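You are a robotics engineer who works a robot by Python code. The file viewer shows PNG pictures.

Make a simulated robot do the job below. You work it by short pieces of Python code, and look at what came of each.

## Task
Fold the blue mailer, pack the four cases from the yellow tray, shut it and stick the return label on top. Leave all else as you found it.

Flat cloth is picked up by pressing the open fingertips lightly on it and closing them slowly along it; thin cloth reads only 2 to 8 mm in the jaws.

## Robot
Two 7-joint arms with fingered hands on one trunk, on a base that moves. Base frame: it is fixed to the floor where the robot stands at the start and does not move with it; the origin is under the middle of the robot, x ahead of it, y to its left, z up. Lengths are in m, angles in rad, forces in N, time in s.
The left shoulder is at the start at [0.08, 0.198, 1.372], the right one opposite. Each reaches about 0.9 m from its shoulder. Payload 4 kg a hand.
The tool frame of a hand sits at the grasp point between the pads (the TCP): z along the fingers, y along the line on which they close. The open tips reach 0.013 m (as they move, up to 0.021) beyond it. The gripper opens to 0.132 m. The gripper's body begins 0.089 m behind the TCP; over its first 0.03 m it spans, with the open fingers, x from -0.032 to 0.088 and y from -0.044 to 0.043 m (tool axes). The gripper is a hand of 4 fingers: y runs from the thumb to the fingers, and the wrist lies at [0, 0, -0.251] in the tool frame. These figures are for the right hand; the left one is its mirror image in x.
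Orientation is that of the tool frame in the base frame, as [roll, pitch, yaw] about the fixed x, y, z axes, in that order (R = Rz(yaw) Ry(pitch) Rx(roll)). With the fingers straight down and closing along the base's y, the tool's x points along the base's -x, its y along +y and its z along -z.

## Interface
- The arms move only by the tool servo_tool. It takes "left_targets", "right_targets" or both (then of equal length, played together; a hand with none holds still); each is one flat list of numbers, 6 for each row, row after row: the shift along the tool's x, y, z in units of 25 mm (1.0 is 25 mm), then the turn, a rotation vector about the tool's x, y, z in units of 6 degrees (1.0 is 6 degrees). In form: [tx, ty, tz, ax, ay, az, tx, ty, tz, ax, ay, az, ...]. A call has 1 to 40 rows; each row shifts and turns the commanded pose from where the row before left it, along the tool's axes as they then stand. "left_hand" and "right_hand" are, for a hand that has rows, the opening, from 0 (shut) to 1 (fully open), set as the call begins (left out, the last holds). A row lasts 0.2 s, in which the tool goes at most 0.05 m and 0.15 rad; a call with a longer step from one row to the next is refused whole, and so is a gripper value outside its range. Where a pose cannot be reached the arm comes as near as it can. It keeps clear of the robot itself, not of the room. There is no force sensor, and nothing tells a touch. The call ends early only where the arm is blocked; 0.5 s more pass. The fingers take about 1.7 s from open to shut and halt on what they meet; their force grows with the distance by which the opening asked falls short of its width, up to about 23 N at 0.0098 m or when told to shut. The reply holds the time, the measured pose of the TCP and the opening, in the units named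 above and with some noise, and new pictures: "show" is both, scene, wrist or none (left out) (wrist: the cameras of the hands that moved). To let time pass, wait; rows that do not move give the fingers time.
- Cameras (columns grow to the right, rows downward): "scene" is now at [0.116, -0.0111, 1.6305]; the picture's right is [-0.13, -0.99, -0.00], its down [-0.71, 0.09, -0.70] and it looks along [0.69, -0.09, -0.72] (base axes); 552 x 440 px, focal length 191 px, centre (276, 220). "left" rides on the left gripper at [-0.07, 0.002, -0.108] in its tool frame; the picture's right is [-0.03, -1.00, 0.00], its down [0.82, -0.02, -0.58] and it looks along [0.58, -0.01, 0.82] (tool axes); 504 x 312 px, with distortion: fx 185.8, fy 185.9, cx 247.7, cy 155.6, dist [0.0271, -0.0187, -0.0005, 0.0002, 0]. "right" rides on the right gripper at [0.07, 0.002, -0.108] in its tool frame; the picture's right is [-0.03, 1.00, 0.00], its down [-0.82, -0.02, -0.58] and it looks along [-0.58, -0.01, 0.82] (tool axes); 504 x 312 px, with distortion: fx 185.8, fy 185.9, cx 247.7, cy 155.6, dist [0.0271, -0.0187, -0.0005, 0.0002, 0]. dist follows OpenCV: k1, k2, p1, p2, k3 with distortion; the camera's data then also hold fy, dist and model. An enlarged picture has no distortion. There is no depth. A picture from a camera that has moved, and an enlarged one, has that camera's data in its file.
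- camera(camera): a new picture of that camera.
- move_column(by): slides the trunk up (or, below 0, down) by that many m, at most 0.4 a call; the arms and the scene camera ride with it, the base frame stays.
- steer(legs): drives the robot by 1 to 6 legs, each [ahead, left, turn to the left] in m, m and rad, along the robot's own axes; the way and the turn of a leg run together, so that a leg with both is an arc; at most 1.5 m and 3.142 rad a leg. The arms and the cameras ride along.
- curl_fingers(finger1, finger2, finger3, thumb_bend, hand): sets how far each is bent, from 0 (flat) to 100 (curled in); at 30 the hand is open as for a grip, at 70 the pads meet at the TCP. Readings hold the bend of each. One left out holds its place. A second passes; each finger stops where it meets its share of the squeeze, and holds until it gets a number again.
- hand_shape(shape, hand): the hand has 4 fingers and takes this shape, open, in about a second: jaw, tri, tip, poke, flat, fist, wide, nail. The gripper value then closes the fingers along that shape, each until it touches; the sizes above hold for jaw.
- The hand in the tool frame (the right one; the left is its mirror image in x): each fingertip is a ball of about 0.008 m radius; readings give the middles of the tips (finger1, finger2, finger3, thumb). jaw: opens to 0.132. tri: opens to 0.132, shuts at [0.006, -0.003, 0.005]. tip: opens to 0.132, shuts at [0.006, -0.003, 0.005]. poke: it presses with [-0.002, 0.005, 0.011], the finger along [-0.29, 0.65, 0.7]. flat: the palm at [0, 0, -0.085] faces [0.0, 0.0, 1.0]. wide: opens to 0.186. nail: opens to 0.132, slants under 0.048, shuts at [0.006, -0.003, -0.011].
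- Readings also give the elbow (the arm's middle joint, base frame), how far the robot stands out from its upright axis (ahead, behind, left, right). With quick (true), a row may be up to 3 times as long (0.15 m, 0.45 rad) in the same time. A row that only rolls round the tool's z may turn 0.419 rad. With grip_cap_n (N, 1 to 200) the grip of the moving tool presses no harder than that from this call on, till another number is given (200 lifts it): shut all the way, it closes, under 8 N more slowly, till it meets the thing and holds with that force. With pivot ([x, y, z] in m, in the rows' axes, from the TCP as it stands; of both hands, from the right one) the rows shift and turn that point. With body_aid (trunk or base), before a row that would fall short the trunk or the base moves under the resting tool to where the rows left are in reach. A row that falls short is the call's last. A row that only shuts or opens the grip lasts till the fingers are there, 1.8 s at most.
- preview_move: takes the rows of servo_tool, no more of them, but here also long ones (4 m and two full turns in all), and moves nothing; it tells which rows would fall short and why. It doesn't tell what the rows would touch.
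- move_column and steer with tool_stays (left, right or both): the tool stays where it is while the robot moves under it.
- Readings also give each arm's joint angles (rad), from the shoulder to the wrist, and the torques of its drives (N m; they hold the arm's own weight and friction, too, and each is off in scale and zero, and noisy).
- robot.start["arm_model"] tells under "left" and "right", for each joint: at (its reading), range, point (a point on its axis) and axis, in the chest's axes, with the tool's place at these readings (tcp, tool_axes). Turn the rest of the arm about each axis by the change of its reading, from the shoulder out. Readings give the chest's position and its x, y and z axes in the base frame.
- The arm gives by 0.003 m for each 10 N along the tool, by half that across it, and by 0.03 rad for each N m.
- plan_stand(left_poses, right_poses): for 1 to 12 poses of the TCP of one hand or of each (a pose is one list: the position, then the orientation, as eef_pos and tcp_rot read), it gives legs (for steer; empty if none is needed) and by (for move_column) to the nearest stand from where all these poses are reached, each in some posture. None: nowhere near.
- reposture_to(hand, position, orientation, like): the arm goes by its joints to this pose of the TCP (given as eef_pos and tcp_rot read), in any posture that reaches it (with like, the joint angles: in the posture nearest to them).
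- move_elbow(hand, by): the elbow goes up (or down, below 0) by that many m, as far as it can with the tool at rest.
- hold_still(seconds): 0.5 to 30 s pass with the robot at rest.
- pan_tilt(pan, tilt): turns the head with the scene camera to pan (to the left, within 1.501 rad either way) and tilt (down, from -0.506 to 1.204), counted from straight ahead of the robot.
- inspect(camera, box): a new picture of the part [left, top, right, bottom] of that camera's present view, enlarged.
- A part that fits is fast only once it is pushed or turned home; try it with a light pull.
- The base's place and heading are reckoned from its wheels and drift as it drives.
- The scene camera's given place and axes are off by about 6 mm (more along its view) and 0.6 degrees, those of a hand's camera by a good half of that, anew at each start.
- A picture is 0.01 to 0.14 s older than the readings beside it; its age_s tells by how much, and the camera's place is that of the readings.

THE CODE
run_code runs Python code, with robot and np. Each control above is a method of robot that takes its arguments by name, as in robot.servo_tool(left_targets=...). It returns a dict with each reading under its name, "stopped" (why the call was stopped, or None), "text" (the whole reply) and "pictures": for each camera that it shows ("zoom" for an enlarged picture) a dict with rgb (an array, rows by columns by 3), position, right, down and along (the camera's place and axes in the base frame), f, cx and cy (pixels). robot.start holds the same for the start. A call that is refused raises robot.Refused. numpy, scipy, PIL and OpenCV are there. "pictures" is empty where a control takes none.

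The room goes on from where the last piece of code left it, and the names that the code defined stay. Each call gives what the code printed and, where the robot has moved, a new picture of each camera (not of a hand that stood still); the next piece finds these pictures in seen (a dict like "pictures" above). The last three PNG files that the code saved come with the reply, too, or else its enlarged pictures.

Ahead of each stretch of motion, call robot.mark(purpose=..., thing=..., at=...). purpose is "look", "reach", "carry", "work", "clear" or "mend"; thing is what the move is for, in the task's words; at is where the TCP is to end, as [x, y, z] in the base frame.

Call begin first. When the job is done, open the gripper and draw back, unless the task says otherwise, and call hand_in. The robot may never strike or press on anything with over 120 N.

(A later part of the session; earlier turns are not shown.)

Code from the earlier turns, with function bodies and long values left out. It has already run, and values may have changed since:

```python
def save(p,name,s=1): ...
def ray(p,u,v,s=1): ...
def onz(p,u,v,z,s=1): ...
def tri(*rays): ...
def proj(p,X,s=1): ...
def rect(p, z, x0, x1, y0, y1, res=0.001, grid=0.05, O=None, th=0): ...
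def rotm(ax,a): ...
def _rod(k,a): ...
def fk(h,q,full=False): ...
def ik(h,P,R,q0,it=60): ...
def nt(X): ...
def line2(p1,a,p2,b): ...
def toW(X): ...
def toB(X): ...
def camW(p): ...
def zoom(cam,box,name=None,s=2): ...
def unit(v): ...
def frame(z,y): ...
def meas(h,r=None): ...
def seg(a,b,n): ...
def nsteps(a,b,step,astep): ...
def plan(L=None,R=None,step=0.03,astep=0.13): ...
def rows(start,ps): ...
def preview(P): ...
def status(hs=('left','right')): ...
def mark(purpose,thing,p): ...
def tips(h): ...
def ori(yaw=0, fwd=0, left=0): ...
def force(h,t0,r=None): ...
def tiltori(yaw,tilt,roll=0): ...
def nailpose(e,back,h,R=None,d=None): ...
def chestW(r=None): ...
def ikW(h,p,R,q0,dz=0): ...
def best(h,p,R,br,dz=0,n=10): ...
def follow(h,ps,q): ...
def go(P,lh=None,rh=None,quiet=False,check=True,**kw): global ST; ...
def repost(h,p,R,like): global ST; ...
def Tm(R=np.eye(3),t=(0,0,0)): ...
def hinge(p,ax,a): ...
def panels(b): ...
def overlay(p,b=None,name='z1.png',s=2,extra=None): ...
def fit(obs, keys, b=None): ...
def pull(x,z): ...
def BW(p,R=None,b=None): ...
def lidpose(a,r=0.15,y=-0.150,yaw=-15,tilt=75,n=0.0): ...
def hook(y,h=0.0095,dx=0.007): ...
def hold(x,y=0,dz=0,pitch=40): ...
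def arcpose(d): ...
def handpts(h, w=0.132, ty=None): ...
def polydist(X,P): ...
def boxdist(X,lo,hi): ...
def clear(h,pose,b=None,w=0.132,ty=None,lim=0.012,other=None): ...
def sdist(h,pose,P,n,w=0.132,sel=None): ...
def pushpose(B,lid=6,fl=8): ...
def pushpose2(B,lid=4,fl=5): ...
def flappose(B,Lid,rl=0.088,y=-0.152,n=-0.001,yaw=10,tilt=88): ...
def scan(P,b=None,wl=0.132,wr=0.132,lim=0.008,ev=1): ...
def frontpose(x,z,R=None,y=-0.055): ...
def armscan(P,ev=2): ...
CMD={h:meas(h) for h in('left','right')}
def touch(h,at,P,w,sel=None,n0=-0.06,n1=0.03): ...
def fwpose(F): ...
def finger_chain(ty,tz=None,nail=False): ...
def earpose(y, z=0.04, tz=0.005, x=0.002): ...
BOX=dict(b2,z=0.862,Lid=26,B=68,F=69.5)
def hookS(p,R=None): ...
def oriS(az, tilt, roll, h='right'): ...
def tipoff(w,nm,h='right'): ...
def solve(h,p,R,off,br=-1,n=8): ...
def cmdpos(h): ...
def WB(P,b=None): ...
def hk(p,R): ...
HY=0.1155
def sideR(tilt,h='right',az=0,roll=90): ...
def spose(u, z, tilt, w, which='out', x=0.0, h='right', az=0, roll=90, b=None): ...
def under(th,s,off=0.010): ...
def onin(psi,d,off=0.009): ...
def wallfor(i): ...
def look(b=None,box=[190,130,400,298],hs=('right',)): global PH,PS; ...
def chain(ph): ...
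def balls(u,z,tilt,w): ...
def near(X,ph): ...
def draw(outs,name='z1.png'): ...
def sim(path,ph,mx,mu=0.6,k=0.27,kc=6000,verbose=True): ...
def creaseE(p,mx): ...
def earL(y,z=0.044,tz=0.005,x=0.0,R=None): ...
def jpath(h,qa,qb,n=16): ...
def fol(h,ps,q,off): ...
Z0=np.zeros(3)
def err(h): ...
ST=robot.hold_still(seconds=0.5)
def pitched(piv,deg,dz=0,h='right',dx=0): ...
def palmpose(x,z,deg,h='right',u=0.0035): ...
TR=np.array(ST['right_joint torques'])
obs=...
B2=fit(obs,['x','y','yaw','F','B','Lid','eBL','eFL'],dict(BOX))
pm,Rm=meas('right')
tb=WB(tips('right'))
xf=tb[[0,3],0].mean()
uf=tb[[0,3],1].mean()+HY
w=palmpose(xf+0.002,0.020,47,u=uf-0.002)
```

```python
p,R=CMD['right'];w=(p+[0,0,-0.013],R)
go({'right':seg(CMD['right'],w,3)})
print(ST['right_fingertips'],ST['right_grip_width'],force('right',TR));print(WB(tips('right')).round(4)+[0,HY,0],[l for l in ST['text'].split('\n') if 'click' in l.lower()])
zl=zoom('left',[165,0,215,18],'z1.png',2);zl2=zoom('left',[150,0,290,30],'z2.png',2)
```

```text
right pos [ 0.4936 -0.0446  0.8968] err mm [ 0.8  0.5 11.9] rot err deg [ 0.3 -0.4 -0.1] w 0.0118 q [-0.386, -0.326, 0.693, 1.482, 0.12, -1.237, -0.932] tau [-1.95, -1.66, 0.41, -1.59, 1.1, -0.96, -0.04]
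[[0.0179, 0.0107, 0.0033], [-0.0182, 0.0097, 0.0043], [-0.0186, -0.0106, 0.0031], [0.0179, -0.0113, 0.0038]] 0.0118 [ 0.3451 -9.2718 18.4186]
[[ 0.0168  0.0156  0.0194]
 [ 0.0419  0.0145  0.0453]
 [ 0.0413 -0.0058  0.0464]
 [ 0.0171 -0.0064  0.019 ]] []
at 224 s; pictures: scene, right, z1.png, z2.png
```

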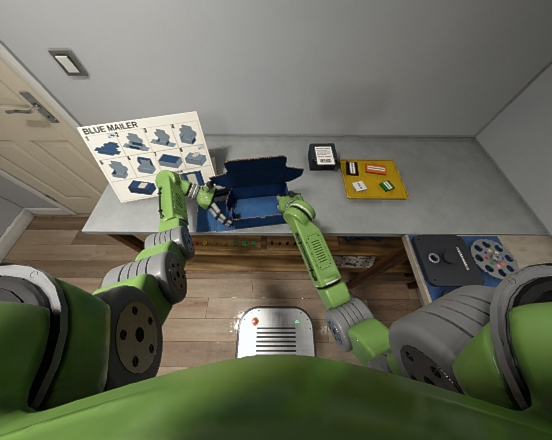

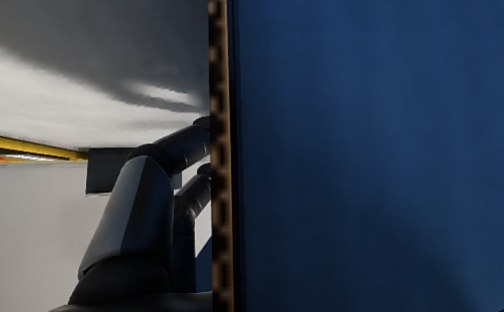

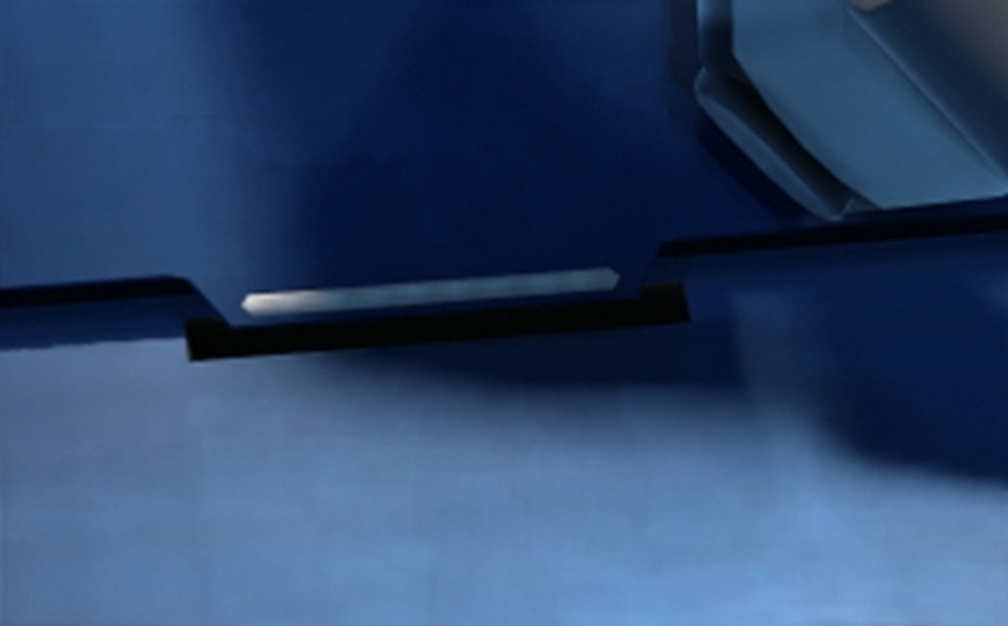

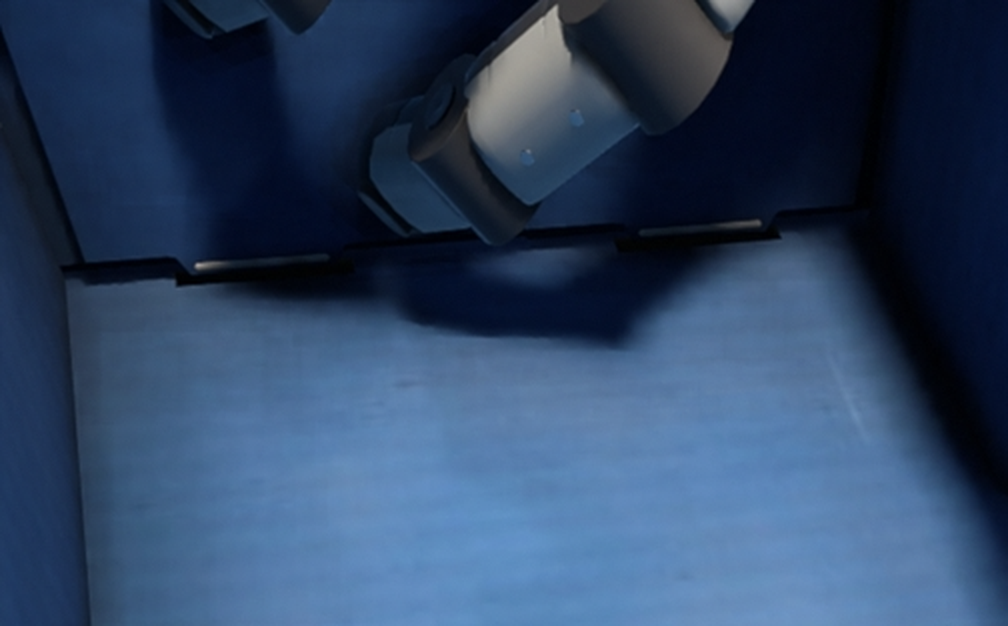

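```python
p,R=CMD['right'];w=(p+[0,0,-0.012],R)
go({'right':seg(CMD['right'],w,3)})
print(ST['right_fingertips'],ST['right_grip_width'],force('right',TR));print(WB(tips('right')).round(4)+[0,HY,0],[l for l in ST['text'].split('\n') if 'click' in l.lower()])
zl=zoom('left',[165,0,215,18],'z1.png',2);zl2=zoom('left',[150,0,290,30],'z2.png',2)
```

```text
right pos [ 0.492  -0.0437  0.8912] err mm [-0.8  1.4 18.3] rot err deg [ 0.2  0.4 -0.2] w 0.0124 q [-0.386, -0.316, 0.691, 1.468, 0.124, -1.244, -0.929] tau [-2.74, -8.0, -2.77, -6.08, 1.43, -1.37, -0.02]
[[0.0179, 0.0088, 0.0036], [-0.018, 0.01, 0.0026], [-0.0178, -0.0117, 0.0028], [0.0177, -0.0122, 0.0043]] 0.0124 [ -3.3389 -10.593   27.948 ]
[[ 0.0154  0.0149  0.0137]
 [ 0.0393  0.0159  0.0405]
 [ 0.0392 -0.0058  0.0402]
 [ 0.0159 -0.0061  0.0133]] []
at 225 s; pictures: scene, right, z1.png, z2.png
```

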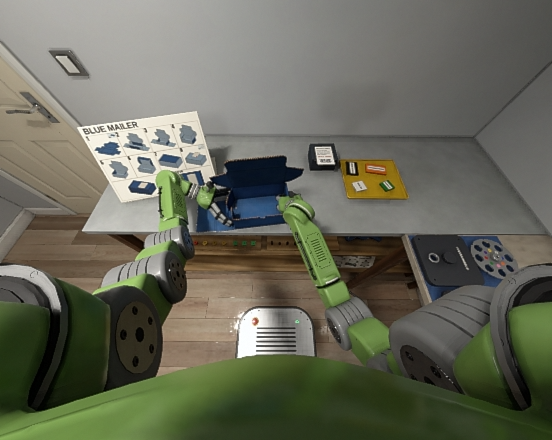

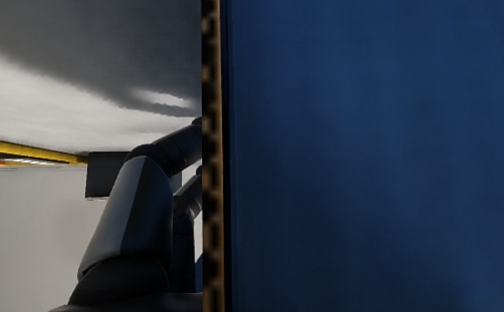

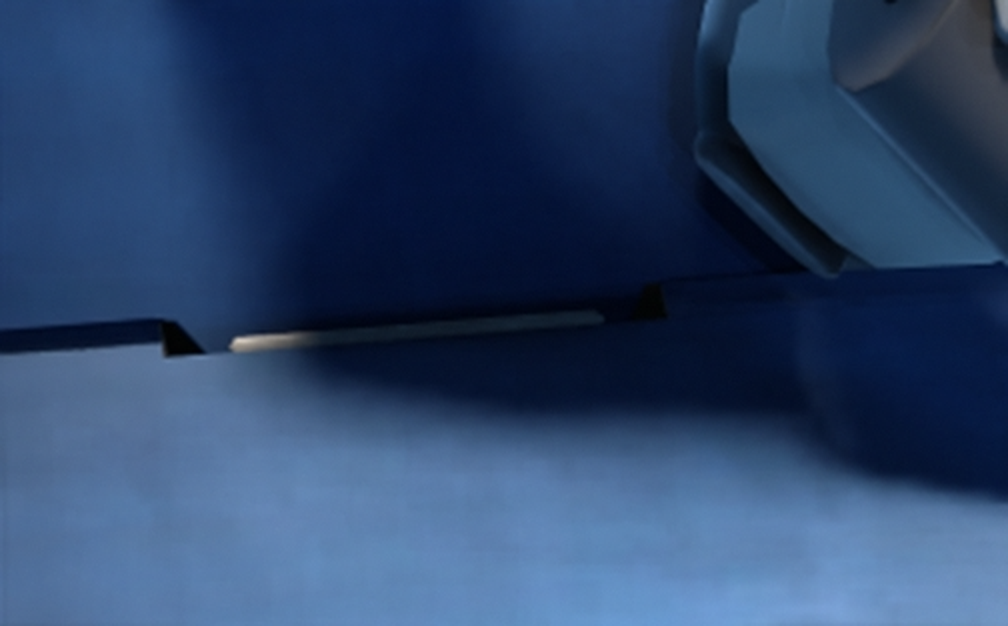

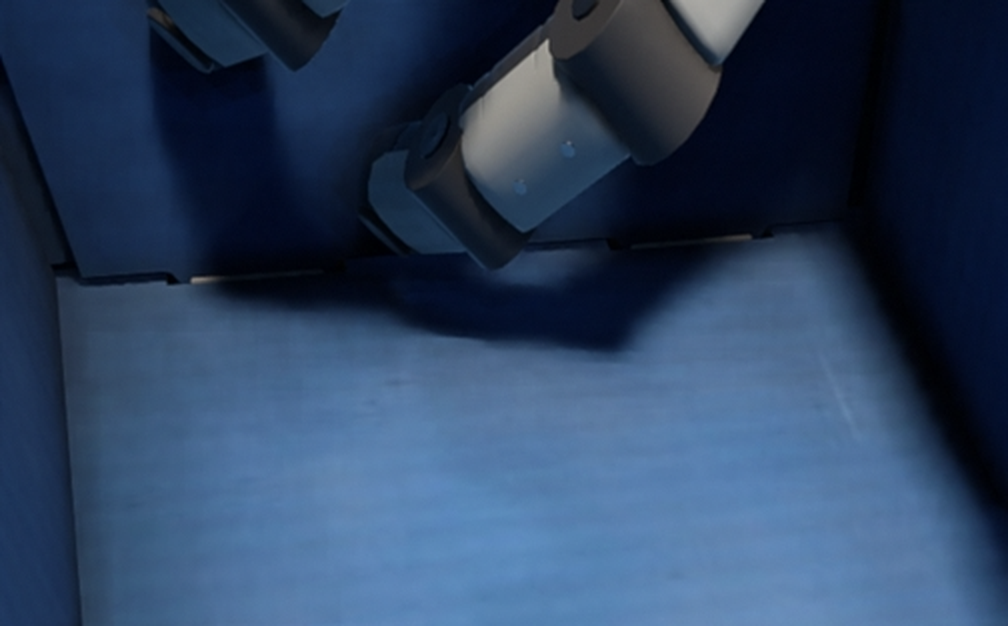

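```python
p,R=CMD['right'];w=(p+[0,0,-0.009],R)
go({'right':seg(CMD['right'],w,2)+[w]})
print(ST['right_fingertips'],ST['right_grip_width'],force('right',TR));print(WB(tips('right')).round(4)+[0,HY,0]);print(ST['text'][-400:],list(ST.keys()))
zl=zoom('left',[165,0,215,18],'z1.png',2);zl2=zoom('left',[150,0,290,30],'z2.png',2)
```

```text
right pos [ 0.4925 -0.044   0.8891] err mm [-0.4  1.1 25.2] rot err deg [-0.1  1.5 -0.3] w 0.0125 q [-0.384, -0.304, 0.693, 1.45, 0.136, -1.264, -0.925] tau [-2.73, -14.19, -7.38, -10.04, 1.68, -1.99, -0.07]
[[0.0187, 0.009, 0.0019], [-0.0183, 0.009, 0.0025], [-0.0187, -0.012, 0.0029], [0.0178, -0.0125, 0.0055]] 0.0125 [ -6.693  -11.0184  38.3024]
[[ 0.0137  0.0146  0.0124]
 [ 0.04    0.0145  0.0384]
 [ 0.0405 -0.0065  0.0384]
 [ 0.0168 -0.0069  0.0105]]
07]
right_elbow: [0.357, -0.3167, 1.0184]
right joints allow a turn about the tool's z of: [3.84, -1.92]
trunk travel left (down, up): [-0.73, 0.11]
robot x, y, heading: [0.2076, -0.1547, 0.149]
stands out: [0.636, 0.275, 0.448, 0.288]
chest position: [0.2036, -0.1539, 1.3196]
chest axes: [[0.9885, 0.1515, 0.0033], [-0.1515, 0.9885, 0.0003], [-0.0032, -0.0008, 1.0]]
head pan, tilt: [-0.002, 1.051] ['stopped', 'text', 'time', 'left_eef_pos', 'left_tcp_rot', 'left_grip_width', 'left_shape', 'left_bend', 'left_fingertips', 'left_joint angles', 'left_joint torques', 'left_elbow', 'right_eef_pos', 'right_tcp_rot', 'right_grip_width', 'right_shape', 'right_bend', 'right_fingertips', 'right_joint angles', 'right_joint torques', 'right_elbow', "right joints allow a turn about the tool's z of", 'trunk travel left (down, up)', 'robot x, y, heading', 'stands out', 'chest position', 'chest axes', 'head pan, tilt', 'pictures']
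at 226 s; pictures: scene, right, z1.png, z2.png
```

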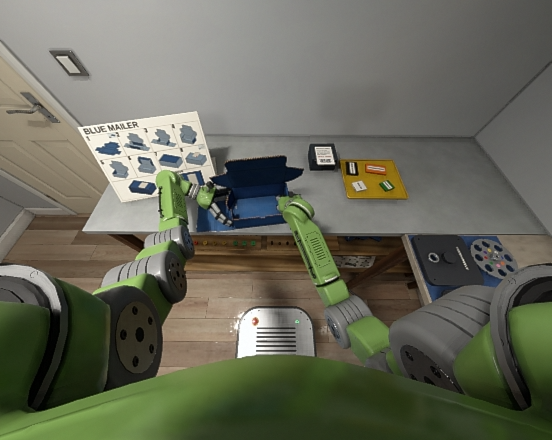

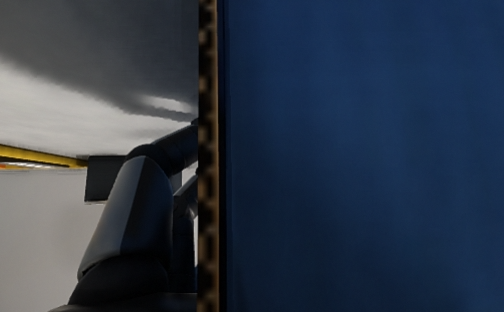

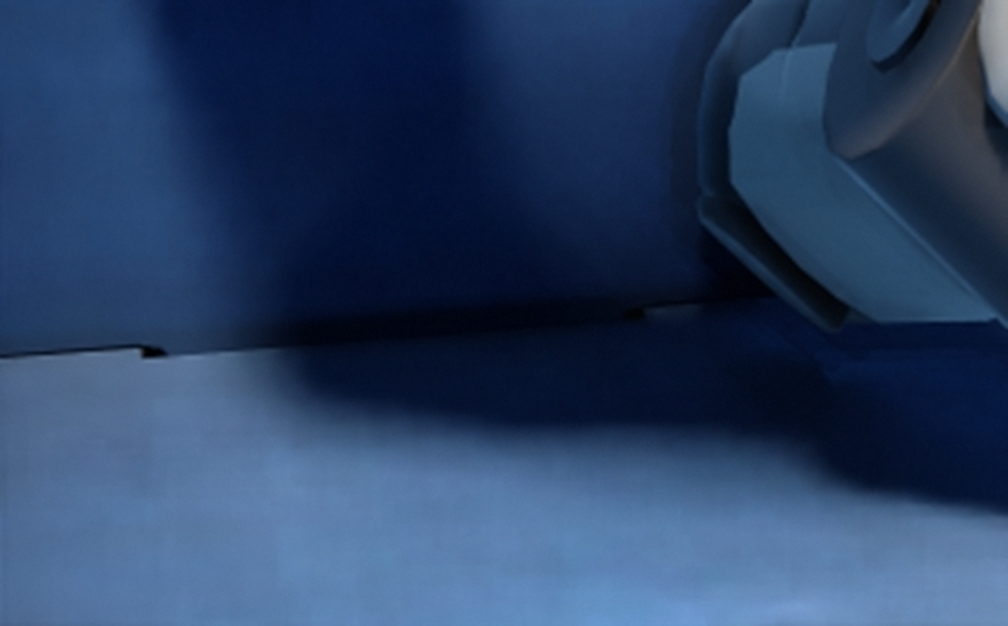

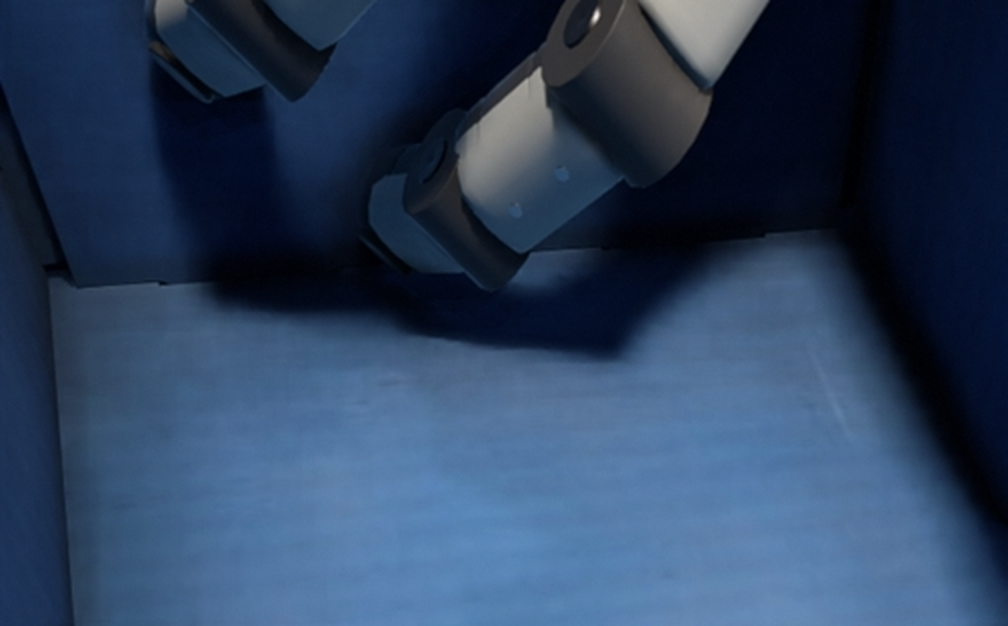

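```python
pm,Rm=meas('right');HRg=(pm+[0,0,0.003],CMD['right'][1])
BOX.update(sR=90,iR=90,oR=90,eFR=90,eBR=90,B=86,F=90)
pl_,Rl=meas('left')
w1=(pl_+[-0.002,0.012,0.008],CMD['left'][1]);w2=earL(0.152,0.050,0.0)
mark('reach','left ears of the blue mailer',earL(0.14)[0])
P=plan(L=[w1,w2],R=[HRg],step=0.012,astep=0.08)
go(P,lh=0.9,grip_cap_n=15)
print(ST['left_fingertips'],WB(tips('left')).round(4))
look(box=[205,165,315,253],hs=('left',));zl=zoom('left',[170,0,330,60],'z3.png',2)
```

```text
left pos [0.4367 0.2213 0.8951] err mm [ 1.3 -0.7 -1.3] rot err deg [-0.2  0.2  0.1] w 0.1647 q [0.522, 0.374, 0.106, 1.182, 2.08, -2.567, 0.916] tau [-0.68, 14.17, 9.81, 6.27, 0.88, 0.67, 0.13]
right pos [ 0.4932 -0.0448  0.8931] err mm [ 0.7 -0.7  1. ] rot err deg [-0.  0. -0.] w 0.0111 q [-0.389, -0.337, 0.7, 1.487, 0.119, -1.243, -0.929] tau [-0.11, 10.04, 8.45, 6.66, -0.1, 0.55, -0.01]
[[-0.0181, 0.0906, -0.0064], [0.0181, 0.0925, -0.0058], [0.018, -0.092, -0.0064], [-0.0179, -0.0925, -0.0062]] [[ 0.0919  0.1569  0.0516]
 [ 0.0936  0.1744  0.0199]
 [-0.0909  0.1745  0.021 ]
 [-0.0912  0.1565  0.0521]]
at 229 s; pictures: scene, right, left, z1.png, z2.png, z3.png
```

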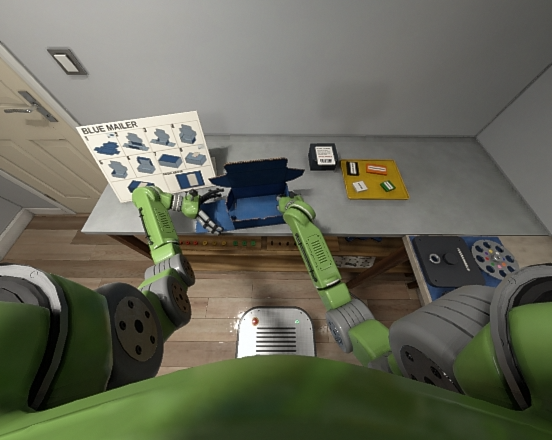

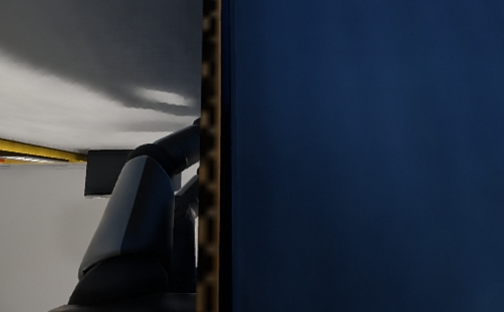

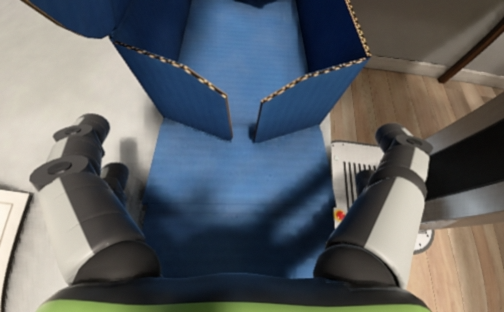

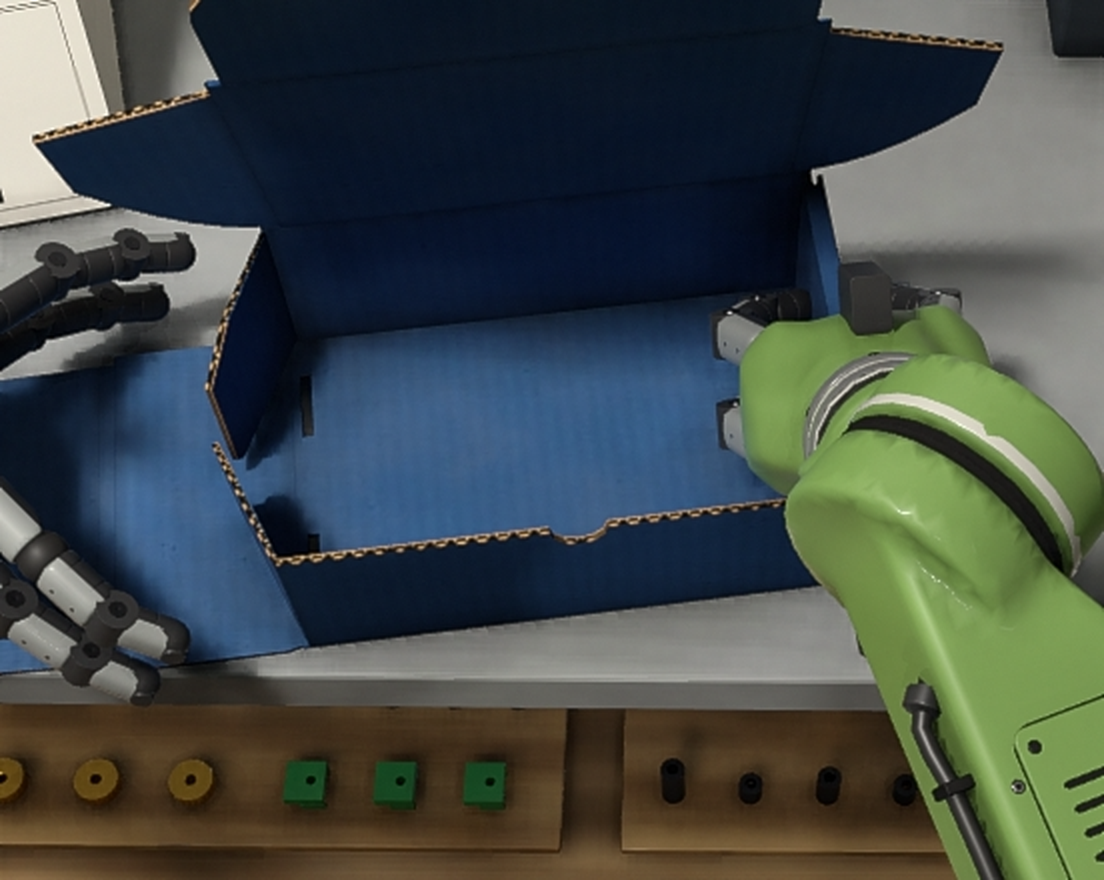

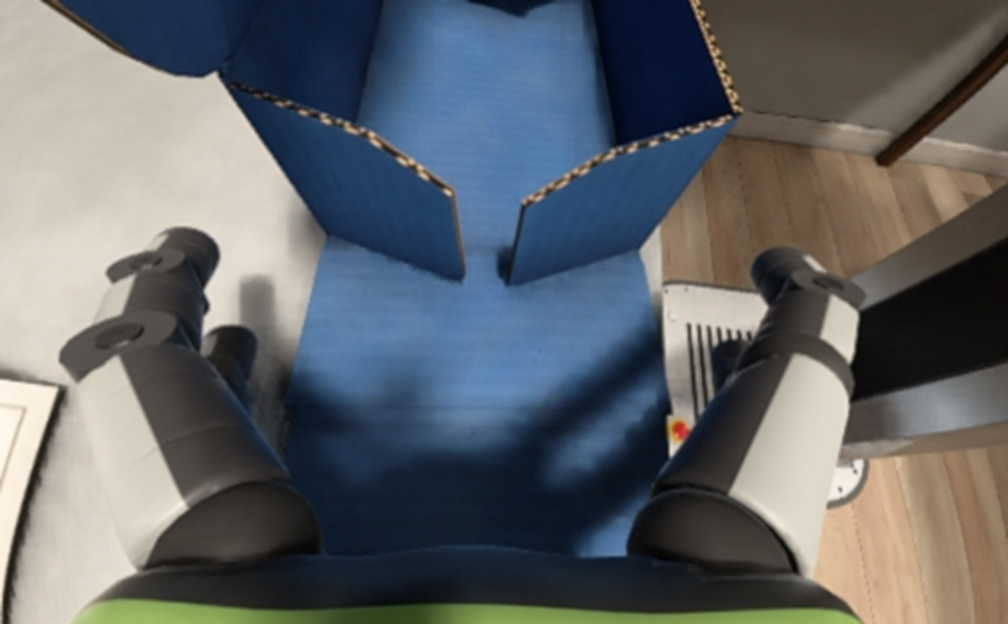

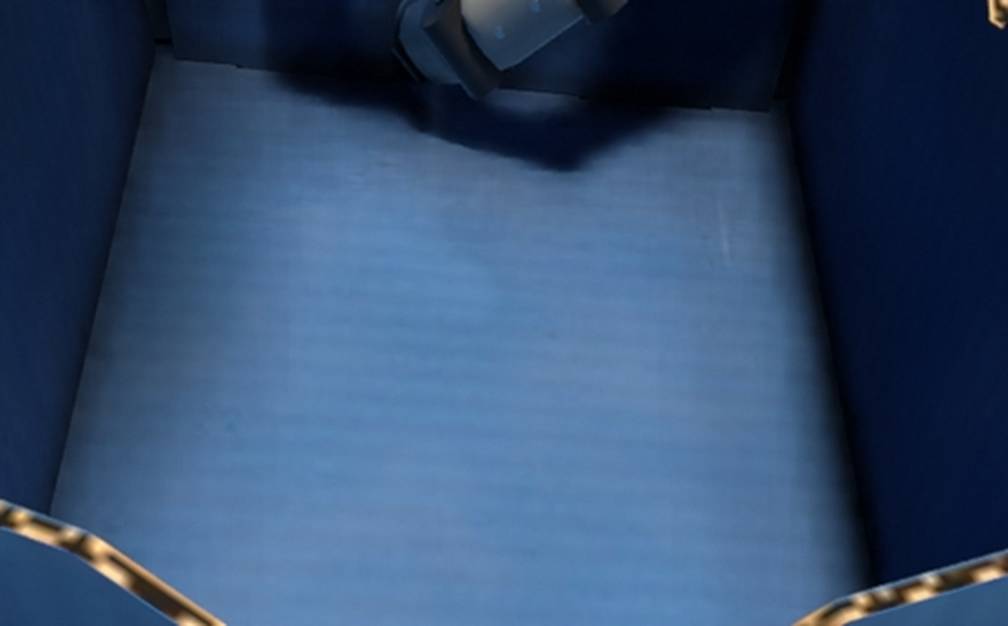

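```python
pl=PH['left']
obs=[(pl,'B',3,327,235),(pl,'F',3,640,247),(pl,'B',2,221,77),(pl,'F',2,740,110),(pl,'eBL',3,452,192),(pl,'eFL',3,523,203),(pl,'eBL',2,464,278),(pl,'eFL',2,508,283)]
B3=fit(obs,['x','y','z','F','B','eBL','eFL'],dict(BOX,eBL=67,eFL=67,yaw=7))
obs=[(PS,'F',2,276,561),(PS,'F',3,307,646),(PS,'B',2,262,228),(PS,'B',1,810,172),(PS,'Lid',2,205,83),(PS,'Lid',1,832,20),(PS,'fL',5,33,139),(PS,'fR',5,1003,46),(PS,'eBL',3,207,389),(PS,'eFL',3,214,442),(PS,'slotL1',2,301,377),(PS,'slotL1',0,313,436)]
B2=fit(obs,['x','y','yaw','F','B','Lid','eBL','eFL'],dict(BOX))
```

```text
{'x': 0.4609, 'y': 0.0647, 'z': 0.863, 'F': 88.4334, 'B': 88.7372, 'eBL': 70.5058, 'eFL': 67.4343} res mm [-0.   1.5  0.2 -0.7  0.5  3.   0.8 -3.7 -0.6  0.8 -0.6  0.5 -0.6 -1.4 -0.  -0.2]
{'x': 0.4586, 'y': 0.0638, 'yaw': 7.4411, 'F': 86.0632, 'B': 86.97, 'Lid': 22.5161, 'eBL': 66.2283, 'eFL': 68.6409} res mm [-0.3  0.   1.6 -3.   1.9  1.7 -2.7  1.4  1.9 -0.2 -3.9  0.5  2.8 -1.  -4.3  1.5  0.1 -0.6  0.   0.   1.   2.1  1.7  0.4]
at 229 s; pictures: none, as the robot has not moved
```

```python
BOX.update(B2);BOX.update(x=0.4595,y=0.064,F=87,B=87.5)
w0=earL(0.146,0.046);w1=earL(0.089,0.045)
mark('mend','left ears of the blue mailer',w1[0])
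HRg=(HRg[0]+[0,0,-0.007],HRg[1])
Ls=seg(CMD['left'],w0,6)+seg(w0,earL(0.10,0.045),4)+seg(earL(0.10,0.045),w1,2)
go({'left':Ls,'right':seg(CMD['right'],HRg,3)+[HRg]*9},lh=0.32)
print(ST['left_fingertips'],WB(tips('left')).round(4))
look(box=[205,165,315,253],hs=('left',))
pl=PH['left']
```

```text
left pos [0.4461 0.1639 0.8942] err mm [-0.1 -1.6  0.3] rot err deg [-0.2  0.2 -0.1] w 0.0496 q [0.403, 0.311, 0.11, 1.264, 1.951, -2.372, 0.86] tau [-0.55, 12.81, 9.79, 6.4, 1.12, 0.72, 0.12]
right pos [ 0.4937 -0.0443  0.8906] err mm [ 1.3 -0.3  5.5] rot err deg [-0.1  1.2 -0.1] w 0.0112 q [-0.387, -0.321, 0.702, 1.468, 0.133, -1.262, -0.929] tau [-0.65, 4.1, 4.58, 3.22, 0.19, -0.04, -0.01]
[[-0.0184, 0.0298, 0.0037], [0.018, 0.0325, 0.0051], [0.0185, -0.0321, 0.0057], [-0.0183, -0.0318, 0.0051]] [[ 0.0295  0.0884  0.0462]
 [ 0.0321  0.1052  0.0139]
 [-0.0325  0.1051  0.0134]
 [-0.0321  0.0873  0.0457]]
at 232 s; pictures: scene, right, left, z1.png, z2.png
```

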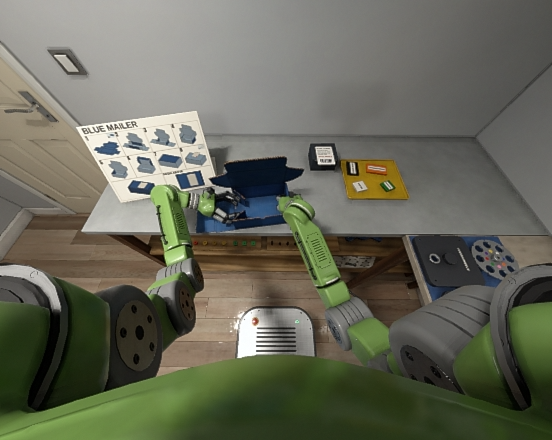

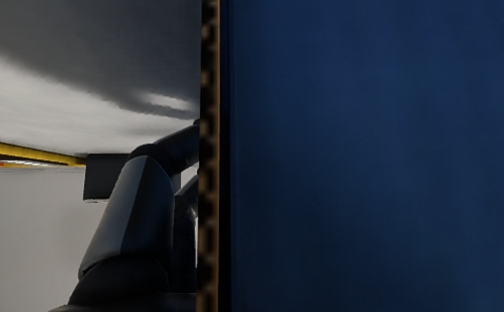

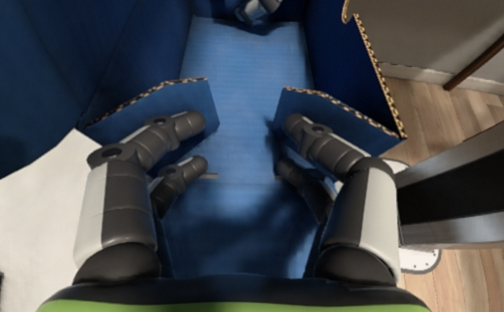

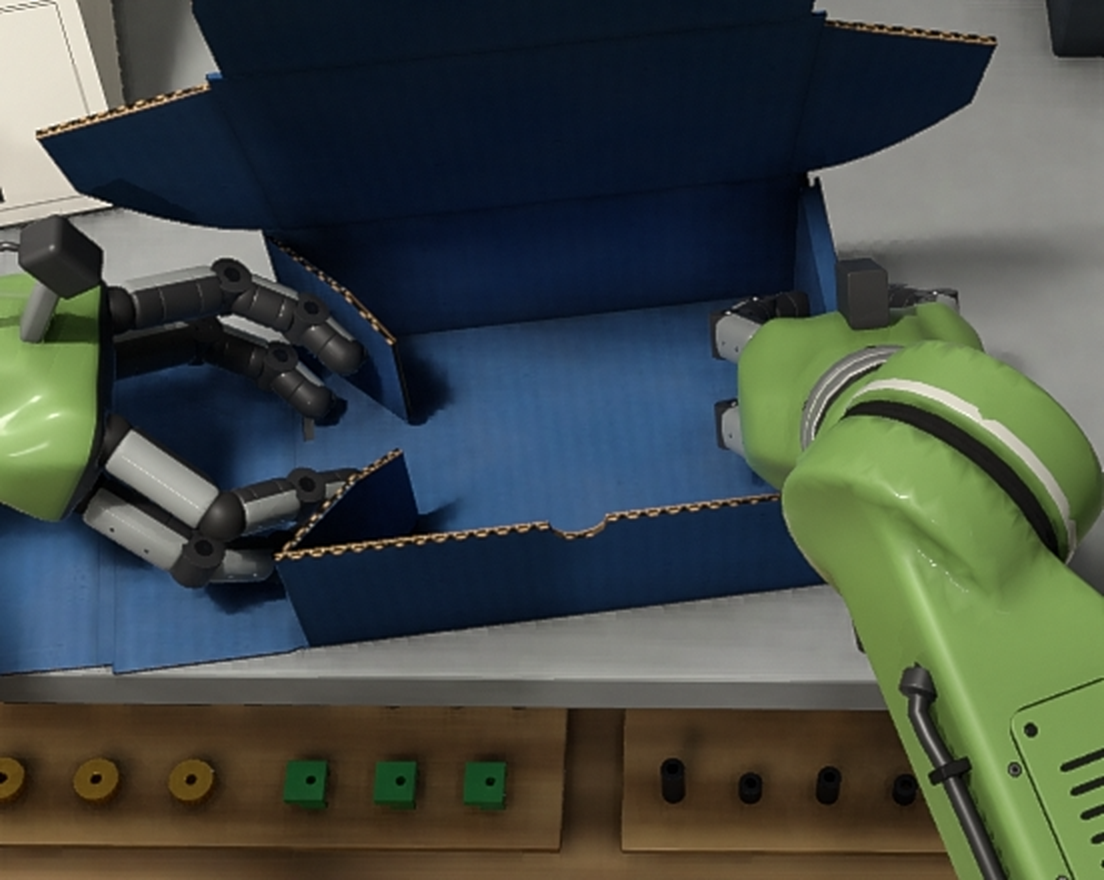

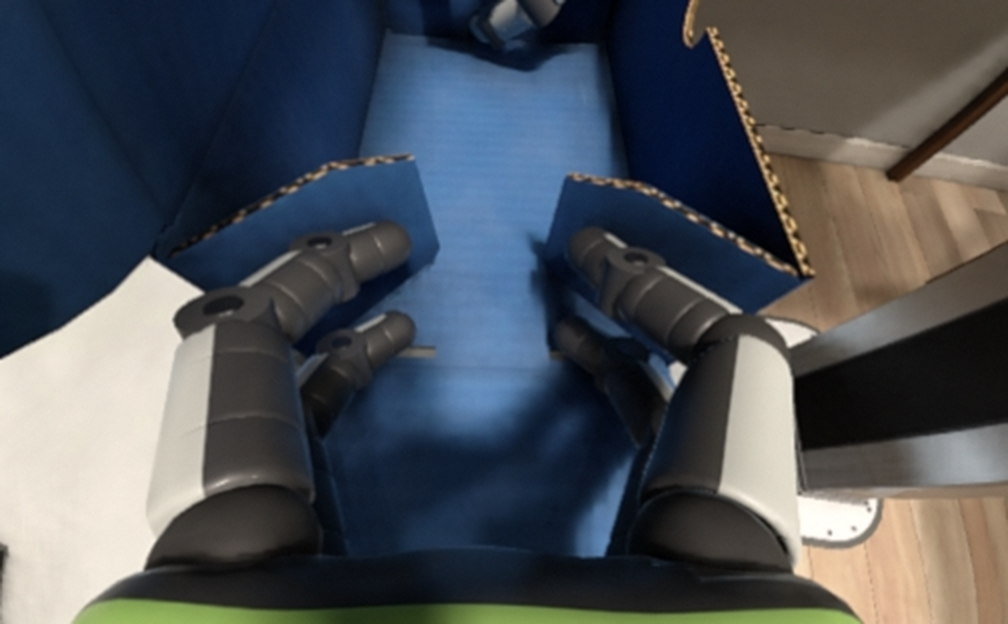

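```python
obs=[(PS,'F',2,276,557),(PS,'eFL',3,401,451),(PS,'B',2,262,231),(PS,'eBL',3,394,341),(PS,'eBL',2,411,421)]
B2=fit(obs,['F','B','eBL','eFL'],dict(BOX,eBL=130,eFL=130))
d=max(0.0,min(0.006,(135-min(B2['eBL'],B2['eFL']))*0.0009));print(d)
w=earL(0.089-d,0.045);go({'left':seg(CMD['left'],w,2)})
ST=robot.hold_still(seconds=8);print(ST['left_fingertips']);status()
look(box=[205,165,315,253],hs=('left',))
```

```text
{'F': 86.1981, 'B': 87.9767, 'eBL': 132.4577, 'eFL': 133.6981} res mm [-0.3  0.2  0.3 -0.4  1.9  0.4 -0.7  1.3 -1.  -3.2]
0.002288107623375376
left pos [0.4468 0.1621 0.8946] err mm [ 0.3 -1.1  0.7] rot err deg [-0.3  0.2 -0.1] w 0.0562 q [0.401, 0.311, 0.112, 1.265, 1.951, -2.37, 0.859] tau [-0.67, 12.5, 9.29, 6.42, 0.97, 0.76, 0.09]
[[-0.0179, 0.0352, 0.0042], [0.0173, 0.0372, 0.0067], [0.0179, -0.0354, 0.0054], [-0.018, -0.0368, 0.0047]]
left pos [0.4466 0.1622 0.8944] err mm [ 0.1 -1.   0.5] rot err deg [-0.3  0.2 -0.1] w 0.0565 q [0.401, 0.311, 0.112, 1.265, 1.95, -2.368, 0.859] tau [-0.96, 13.01, 9.65, 6.26, 1.0, 0.69, 0.13]
right pos [ 0.4935 -0.0445  0.8905] err mm [ 1.  -0.5  5.4] rot err deg [-0.2  1.1 -0.1] w 0.0106 q [-0.387, -0.321, 0.702, 1.468, 0.133, -1.264, -0.927] tau [-0.8, 4.73, 4.57, 3.55, 0.26, 0.04, -0.04]
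at 241 s; pictures: scene, z1.png, z2.png
```

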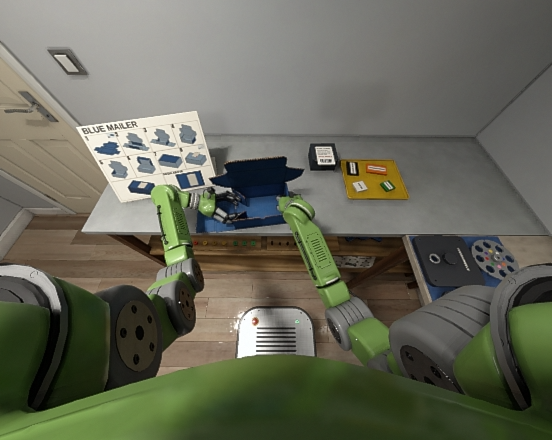

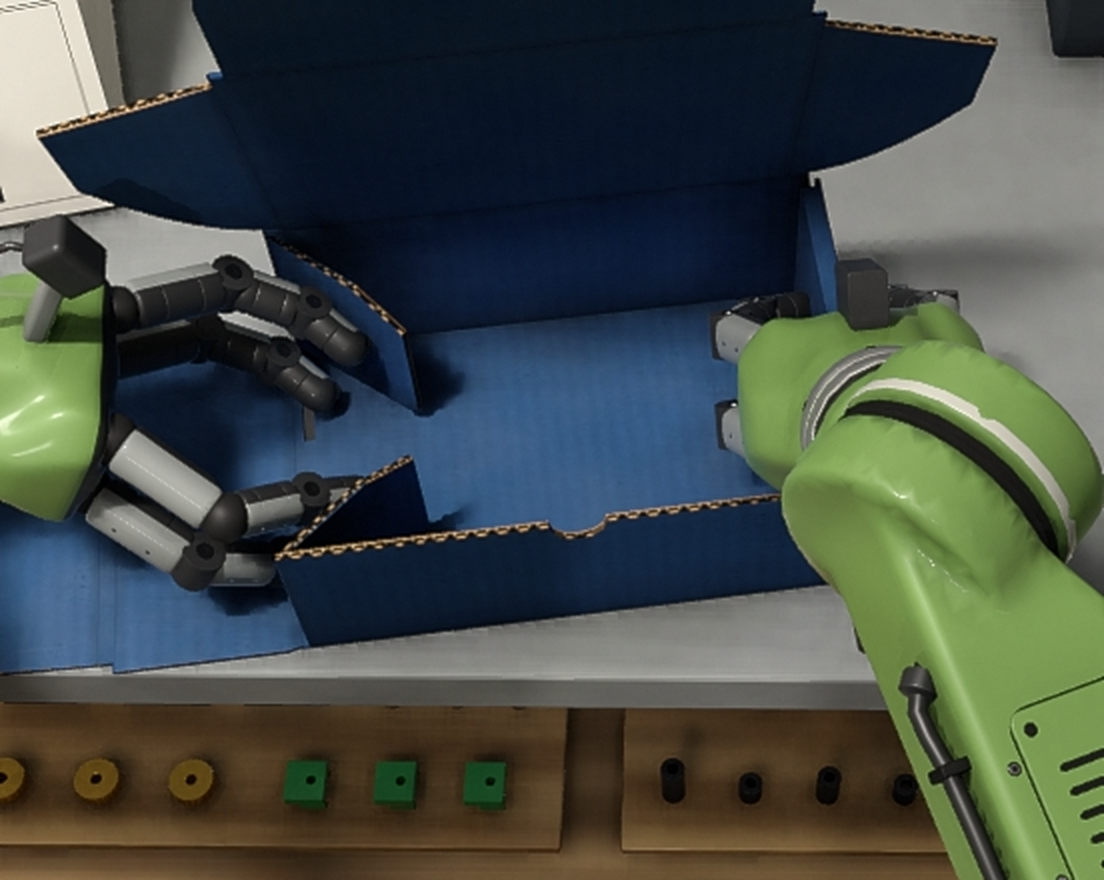

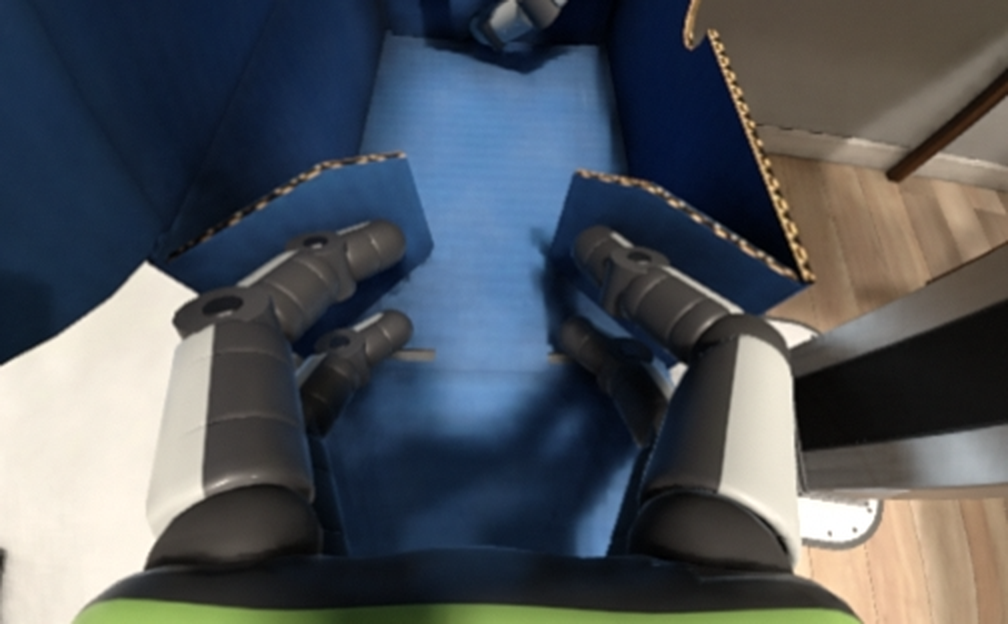

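```python
dB=np.array([-0.029,-0.072,0]);BD=dict(BOX,x=BOX['x']+dB[0],y=BOX['y']+dB[1],eBL=80,eFL=80)
cL=panels(BD)['iL'][1];print('corner',cL)
def spose2(u,z,tilt,w,pitch=0,x=0.0,h='left',which='out',b=None):
    # front tip (thumb, or finger1 for 'in', or their middle) at x,u,z
    s=-1 if h=='right' else 1;R=rotm([1,0,0],-s*np.radians(tilt))@rotm([0,1,0],-np.radians(pitch))@sideR(0,h);t=w/2+0.008
    o=np.array([-s*0.018,{'out':-t,'in':t,'mid':0}[which],np.interp(t,[0.074,0.101],[0.005,-0.013])])
    return BW(np.array([x,s*(HY-u),z])-R@o,R,b)
print(np.abs(spose2(0,0.05,40,0.05,0,-0.018)[0]-spose(0,0.05,40,0.05,h='left')[0]).max(),np.abs(spose2(0,0.05,40,0.05)[1]-sideR(40,'left')).max())
f3L=tipoff(0.132,'f3','left');RhL=oriS(14,66,80,'left')
def hkL(p,R): return (np.array(p)-R@f3L,R)
pr_,Rr=CMD['right']
Rw=[(pr_+[0,0,0.005],Rr),(pr_+dB+[0,0,0.005],Rr)]
Lw=[earL(0.135,0.05),(np.array([0.405,0.215,0.925]),oriS(4,62,20,'left'))]
P1=plan(L=Lw,R=Rw,step=[0.023,0.016]);preview(P1);armscan(P1,3)
H1=spose2(0.012,0.013,0,0.075,34,0.014,'right','mid',BD);H2=spose2(0.031,0.002,1,0.075,20,0.013,'right','mid',BD);H3=spose2(0.031,-0.004,1.5,0.075,-3,0.012,'right','mid',BD)
for w,ww in((H1,0.05),(H2,0.075),(H3,0.075)):
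    print(clear('right',w,dict(BD,Lid=3),w=ww,lim=0.008),solve('right',*w,Z0)[:2])
print(WB(np.array([[0,0,-0.2],[0,0,-0.251],[-0.053,0,-0.12]])@H3[1].T+H3[0],BD))
```

```text
corner [0.328  0.2514 0.862 ]
0.0 0.12950733942418763
8 rows: every row is in reach
left fingertips at the last pose, as now bent (base frame): [[0.691, 0.12, 0.948], [0.702, 0.137, 0.919], [0.632, 0.134, 0.897], [0.623, 0.116, 0.927]]
right fingertips at the last pose, as now bent (base frame): [[0.757, -0.181, 0.876], [0.781, -0.174, 0.901], [0.787, -0.193, 0.901], [0.764, -0.2, 0.874]]
l 0 [0.444 0.179 0.896] [ 0.43  0.33  0.11  1.24  1.97 -2.41  0.86] j3 [0.04 0.23 1.16] j4 [0.14 0.27 1.02] 
l 3 [0.433 0.212 0.904] [ 0.5   0.34  0.13  1.21  2.1  -2.57  0.88] j3 [0.04 0.23 1.16] j4 [0.14 0.28 1.03] 
l 6 [0.412 0.214 0.92 ] [ 0.52  0.28  0.19  1.26  2.3  -2.77  0.86] j3 [0.03 0.23 1.16] j4 [0.13 0.28 1.03] 
l 7 [0.405 0.215 0.925] [ 0.53  0.26  0.23  1.26  2.4  -2.86  0.88] j3 [0.03 0.22 1.16] j4 [0.13 0.28 1.03] 
r 0 [ 0.492 -0.044  0.887] [-0.38 -0.33  0.68  1.47  0.11 -1.22 -0.94] j3 [-0.06 -0.21  1.16] j4 [ 0.03 -0.18  1.02] 
r 3 [ 0.487 -0.058  0.89 ] [-0.35 -0.37  0.7   1.51  0.14 -1.22 -0.98] j3 [-0.06 -0.21  1.16] j4 [ 0.02 -0.18  1.02] 
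r 6 [ 0.469 -0.102  0.89 ] [-0.23 -0.47  0.71  1.6   0.24 -1.2  -1.11] j3 [-0.08 -0.21  1.17] j4 [-0.01 -0.19  1.02] 
r 7 [ 0.463 -0.116  0.89 ] [-0.19 -0.5   0.71  1.63  0.27 -1.2  -1.16] j3 [-0.09 -0.21  1.17] j4 [-0.02 -0.19  1.02] 
{'floor': ('f1tip', 4), 'F': ('cam', 5), 'eFR': ('cam', 8), 'table': ('f1tip', 7)} (0.9102016347899584, array([-0.1949, -0.2417,  0.5782,  1.6397,  0.4627, -1.6579, -1.0096]))
{'floor': ('f1tip', -6), 'F': ('cam', 3), 'eFR': ('th0', 7), 'oR': ('th0', -1), 'sR': ('th0', -1), 'iR': ('th0', 5), 'table': ('thtip', -5)} (0.9122322375417031, array([-0.2223, -0.1064,  0.6883,  1.3643,  0.621 , -1.9501, -0.8425]))
{'floor': ('f22', -9), 'Lid': ('wrist', -14), 'Tk': ('wrist', -16), 'eBR': ('f30', 2), 'fR': ('wrist', -10), 'oR': ('f30', -2), 'sR': ('f30', -2), 'iR': ('f30', 4), 'table': ('f32', -8)} (0.5771151336661868, array([-0.199 ,  0.176 ,  0.9133,  0.612 ,  0.7968, -2.1831, -0.7312]))
[[ 0.0407 -0.0898  0.1997]
 [ 0.0434 -0.0912  0.2506]
 [ 0.0894 -0.0877  0.1171]]
at 241 s; pictures: scene
```

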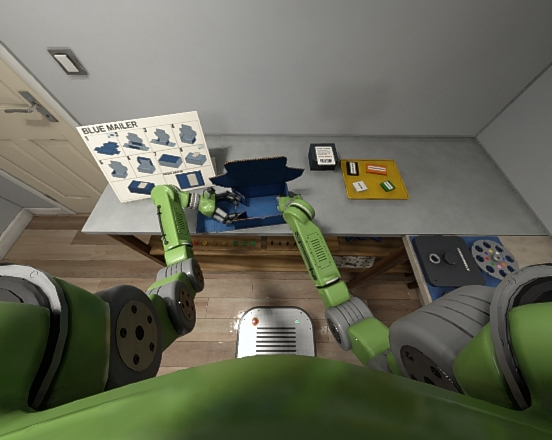

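```python
def leftpath(b,az):
    yc=panels(b)['iL'][1][1];RhL=oriS(az,66,80,'left')
    return [hkL([0.335,yc+0.029,0.885],oriS(az-2,64,55,'left')),hkL([0.334,yc+0.021,0.842],RhL),hkL([0.340,yc-0.012,0.835],RhL),hkL([0.341,yc-0.016,0.868],oriS(az-2,66,84,'left')),
      spose2(-0.128,0.034,68,0.132,0,-0.08,b=b,),spose2(-0.10,0.042,72,0.132,0,-0.04,b=b),spose2(-0.07,0.037,77,0.132,0,-0.012,b=b),spose2(-0.056,0.038,81,0.132,0,-0.002,b=b),spose2(-0.04,0.05,86,0.132,0,0,b=b),spose2(-0.022,0.059,93,0.132,0,0,b=b),spose2(-0.0095,0.061,98,0.132,0,0,b=b),
      spose2(-0.0095,0.061,93,0.048,0,0,b=b),spose2(-0.0095,0.061,55,0.05,5,0.005,b=b),spose2(-0.0095,0.061,20,0.05,22,0.012,b=b),spose2(-0.0095,0.058,0,0.05,45,0.016,b=b),spose2(0.0035,0.012,0,0.008,47,0.016,which='mid',b=b)]
for dy,dz,az in((-0.072,0,14),(-0.072,0,24),(-0.072,0.04,14),(-0.072,0.04,22),(-0.11,0,14),(-0.11,0,22),(-0.11,0.03,18),(-0.14,0,18)):
    b=dict(BD,y=BOX['y']+dy);off=np.array([0,0,dz]);W_=leftpath(b,az);out=[]
    for k in(0,2,3,4,6,10,11,13,15):
        s=solve('left',*W_[k],off,n=5);out.append(None if s is None else round(s[0],2))
    s=solve('right',*spose2(0.031,0.008,1.5,0.075,-1.5,0.010,'right','mid',b),off,n=5)
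    print(dy,dz,az,out,'R',None if s is None else (round(s[0],2),s[1].round(2)))
```

```text
-0.072 0 14 [0.11, 0.28, 0.15, 0.0, 0.37, 0.29, 0.42, 0.81, 0.75] R (0.51, array([-0.2 ,  0.2 ,  0.72,  0.91,  0.91, -2.35, -0.62]))
-0.072 0 24 [0.33, 0.51, 0.41, 0.0, 0.37, 0.29, 0.42, 0.81, 0.75] R (0.51, array([-0.2 ,  0.2 ,  0.72,  0.91,  0.91, -2.35, -0.62]))
-0.072 0.04 14 [0.21, 0.37, 0.24, 0.07, 0.42, 0.32, 0.47, 0.86, 0.78] R (0.63, array([-0.2 ,  0.26,  0.52,  0.98,  0.83, -2.23, -0.7 ]))
-0.072 0.04 22 [0.37, 0.54, 0.43, 0.07, 0.42, 0.32, 0.47, 0.86, 0.78] R (0.63, array([-0.2 ,  0.26,  0.52,  0.98,  0.83, -2.23, -0.7 ]))
-0.11 0 14 [0.23, 0.42, 0.31, 0.17, 0.5, 0.37, 0.49, 0.81, 0.81] R (0.47, array([-0.12,  0.19,  0.7 ,  0.96,  0.93, -2.39, -0.66]))
-0.11 0 22 [0.4, 0.6, 0.5, 0.17, 0.5, 0.37, 0.49, 0.81, 0.81] R (0.47, array([-0.12,  0.19,  0.7 ,  0.96,  0.93, -2.39, -0.66]))
-0.11 0.03 18 [0.38, 0.56, 0.46, 0.23, 0.54, 0.38, 0.51, 0.88, 0.83] R (0.56, array([-0.12,  0.23,  0.56,  1.01,  0.87, -2.3 , -0.73]))
-0.14 0 18 [0.41, 0.63, 0.53, 0.31, 0.61, 0.43, 0.54, 0.83, 0.88] R (0.44, array([-0.06,  0.19,  0.67,  1.01,  0.95, -2.42, -0.7 ]))
at 241 s; pictures: none, as the robot has not moved
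```

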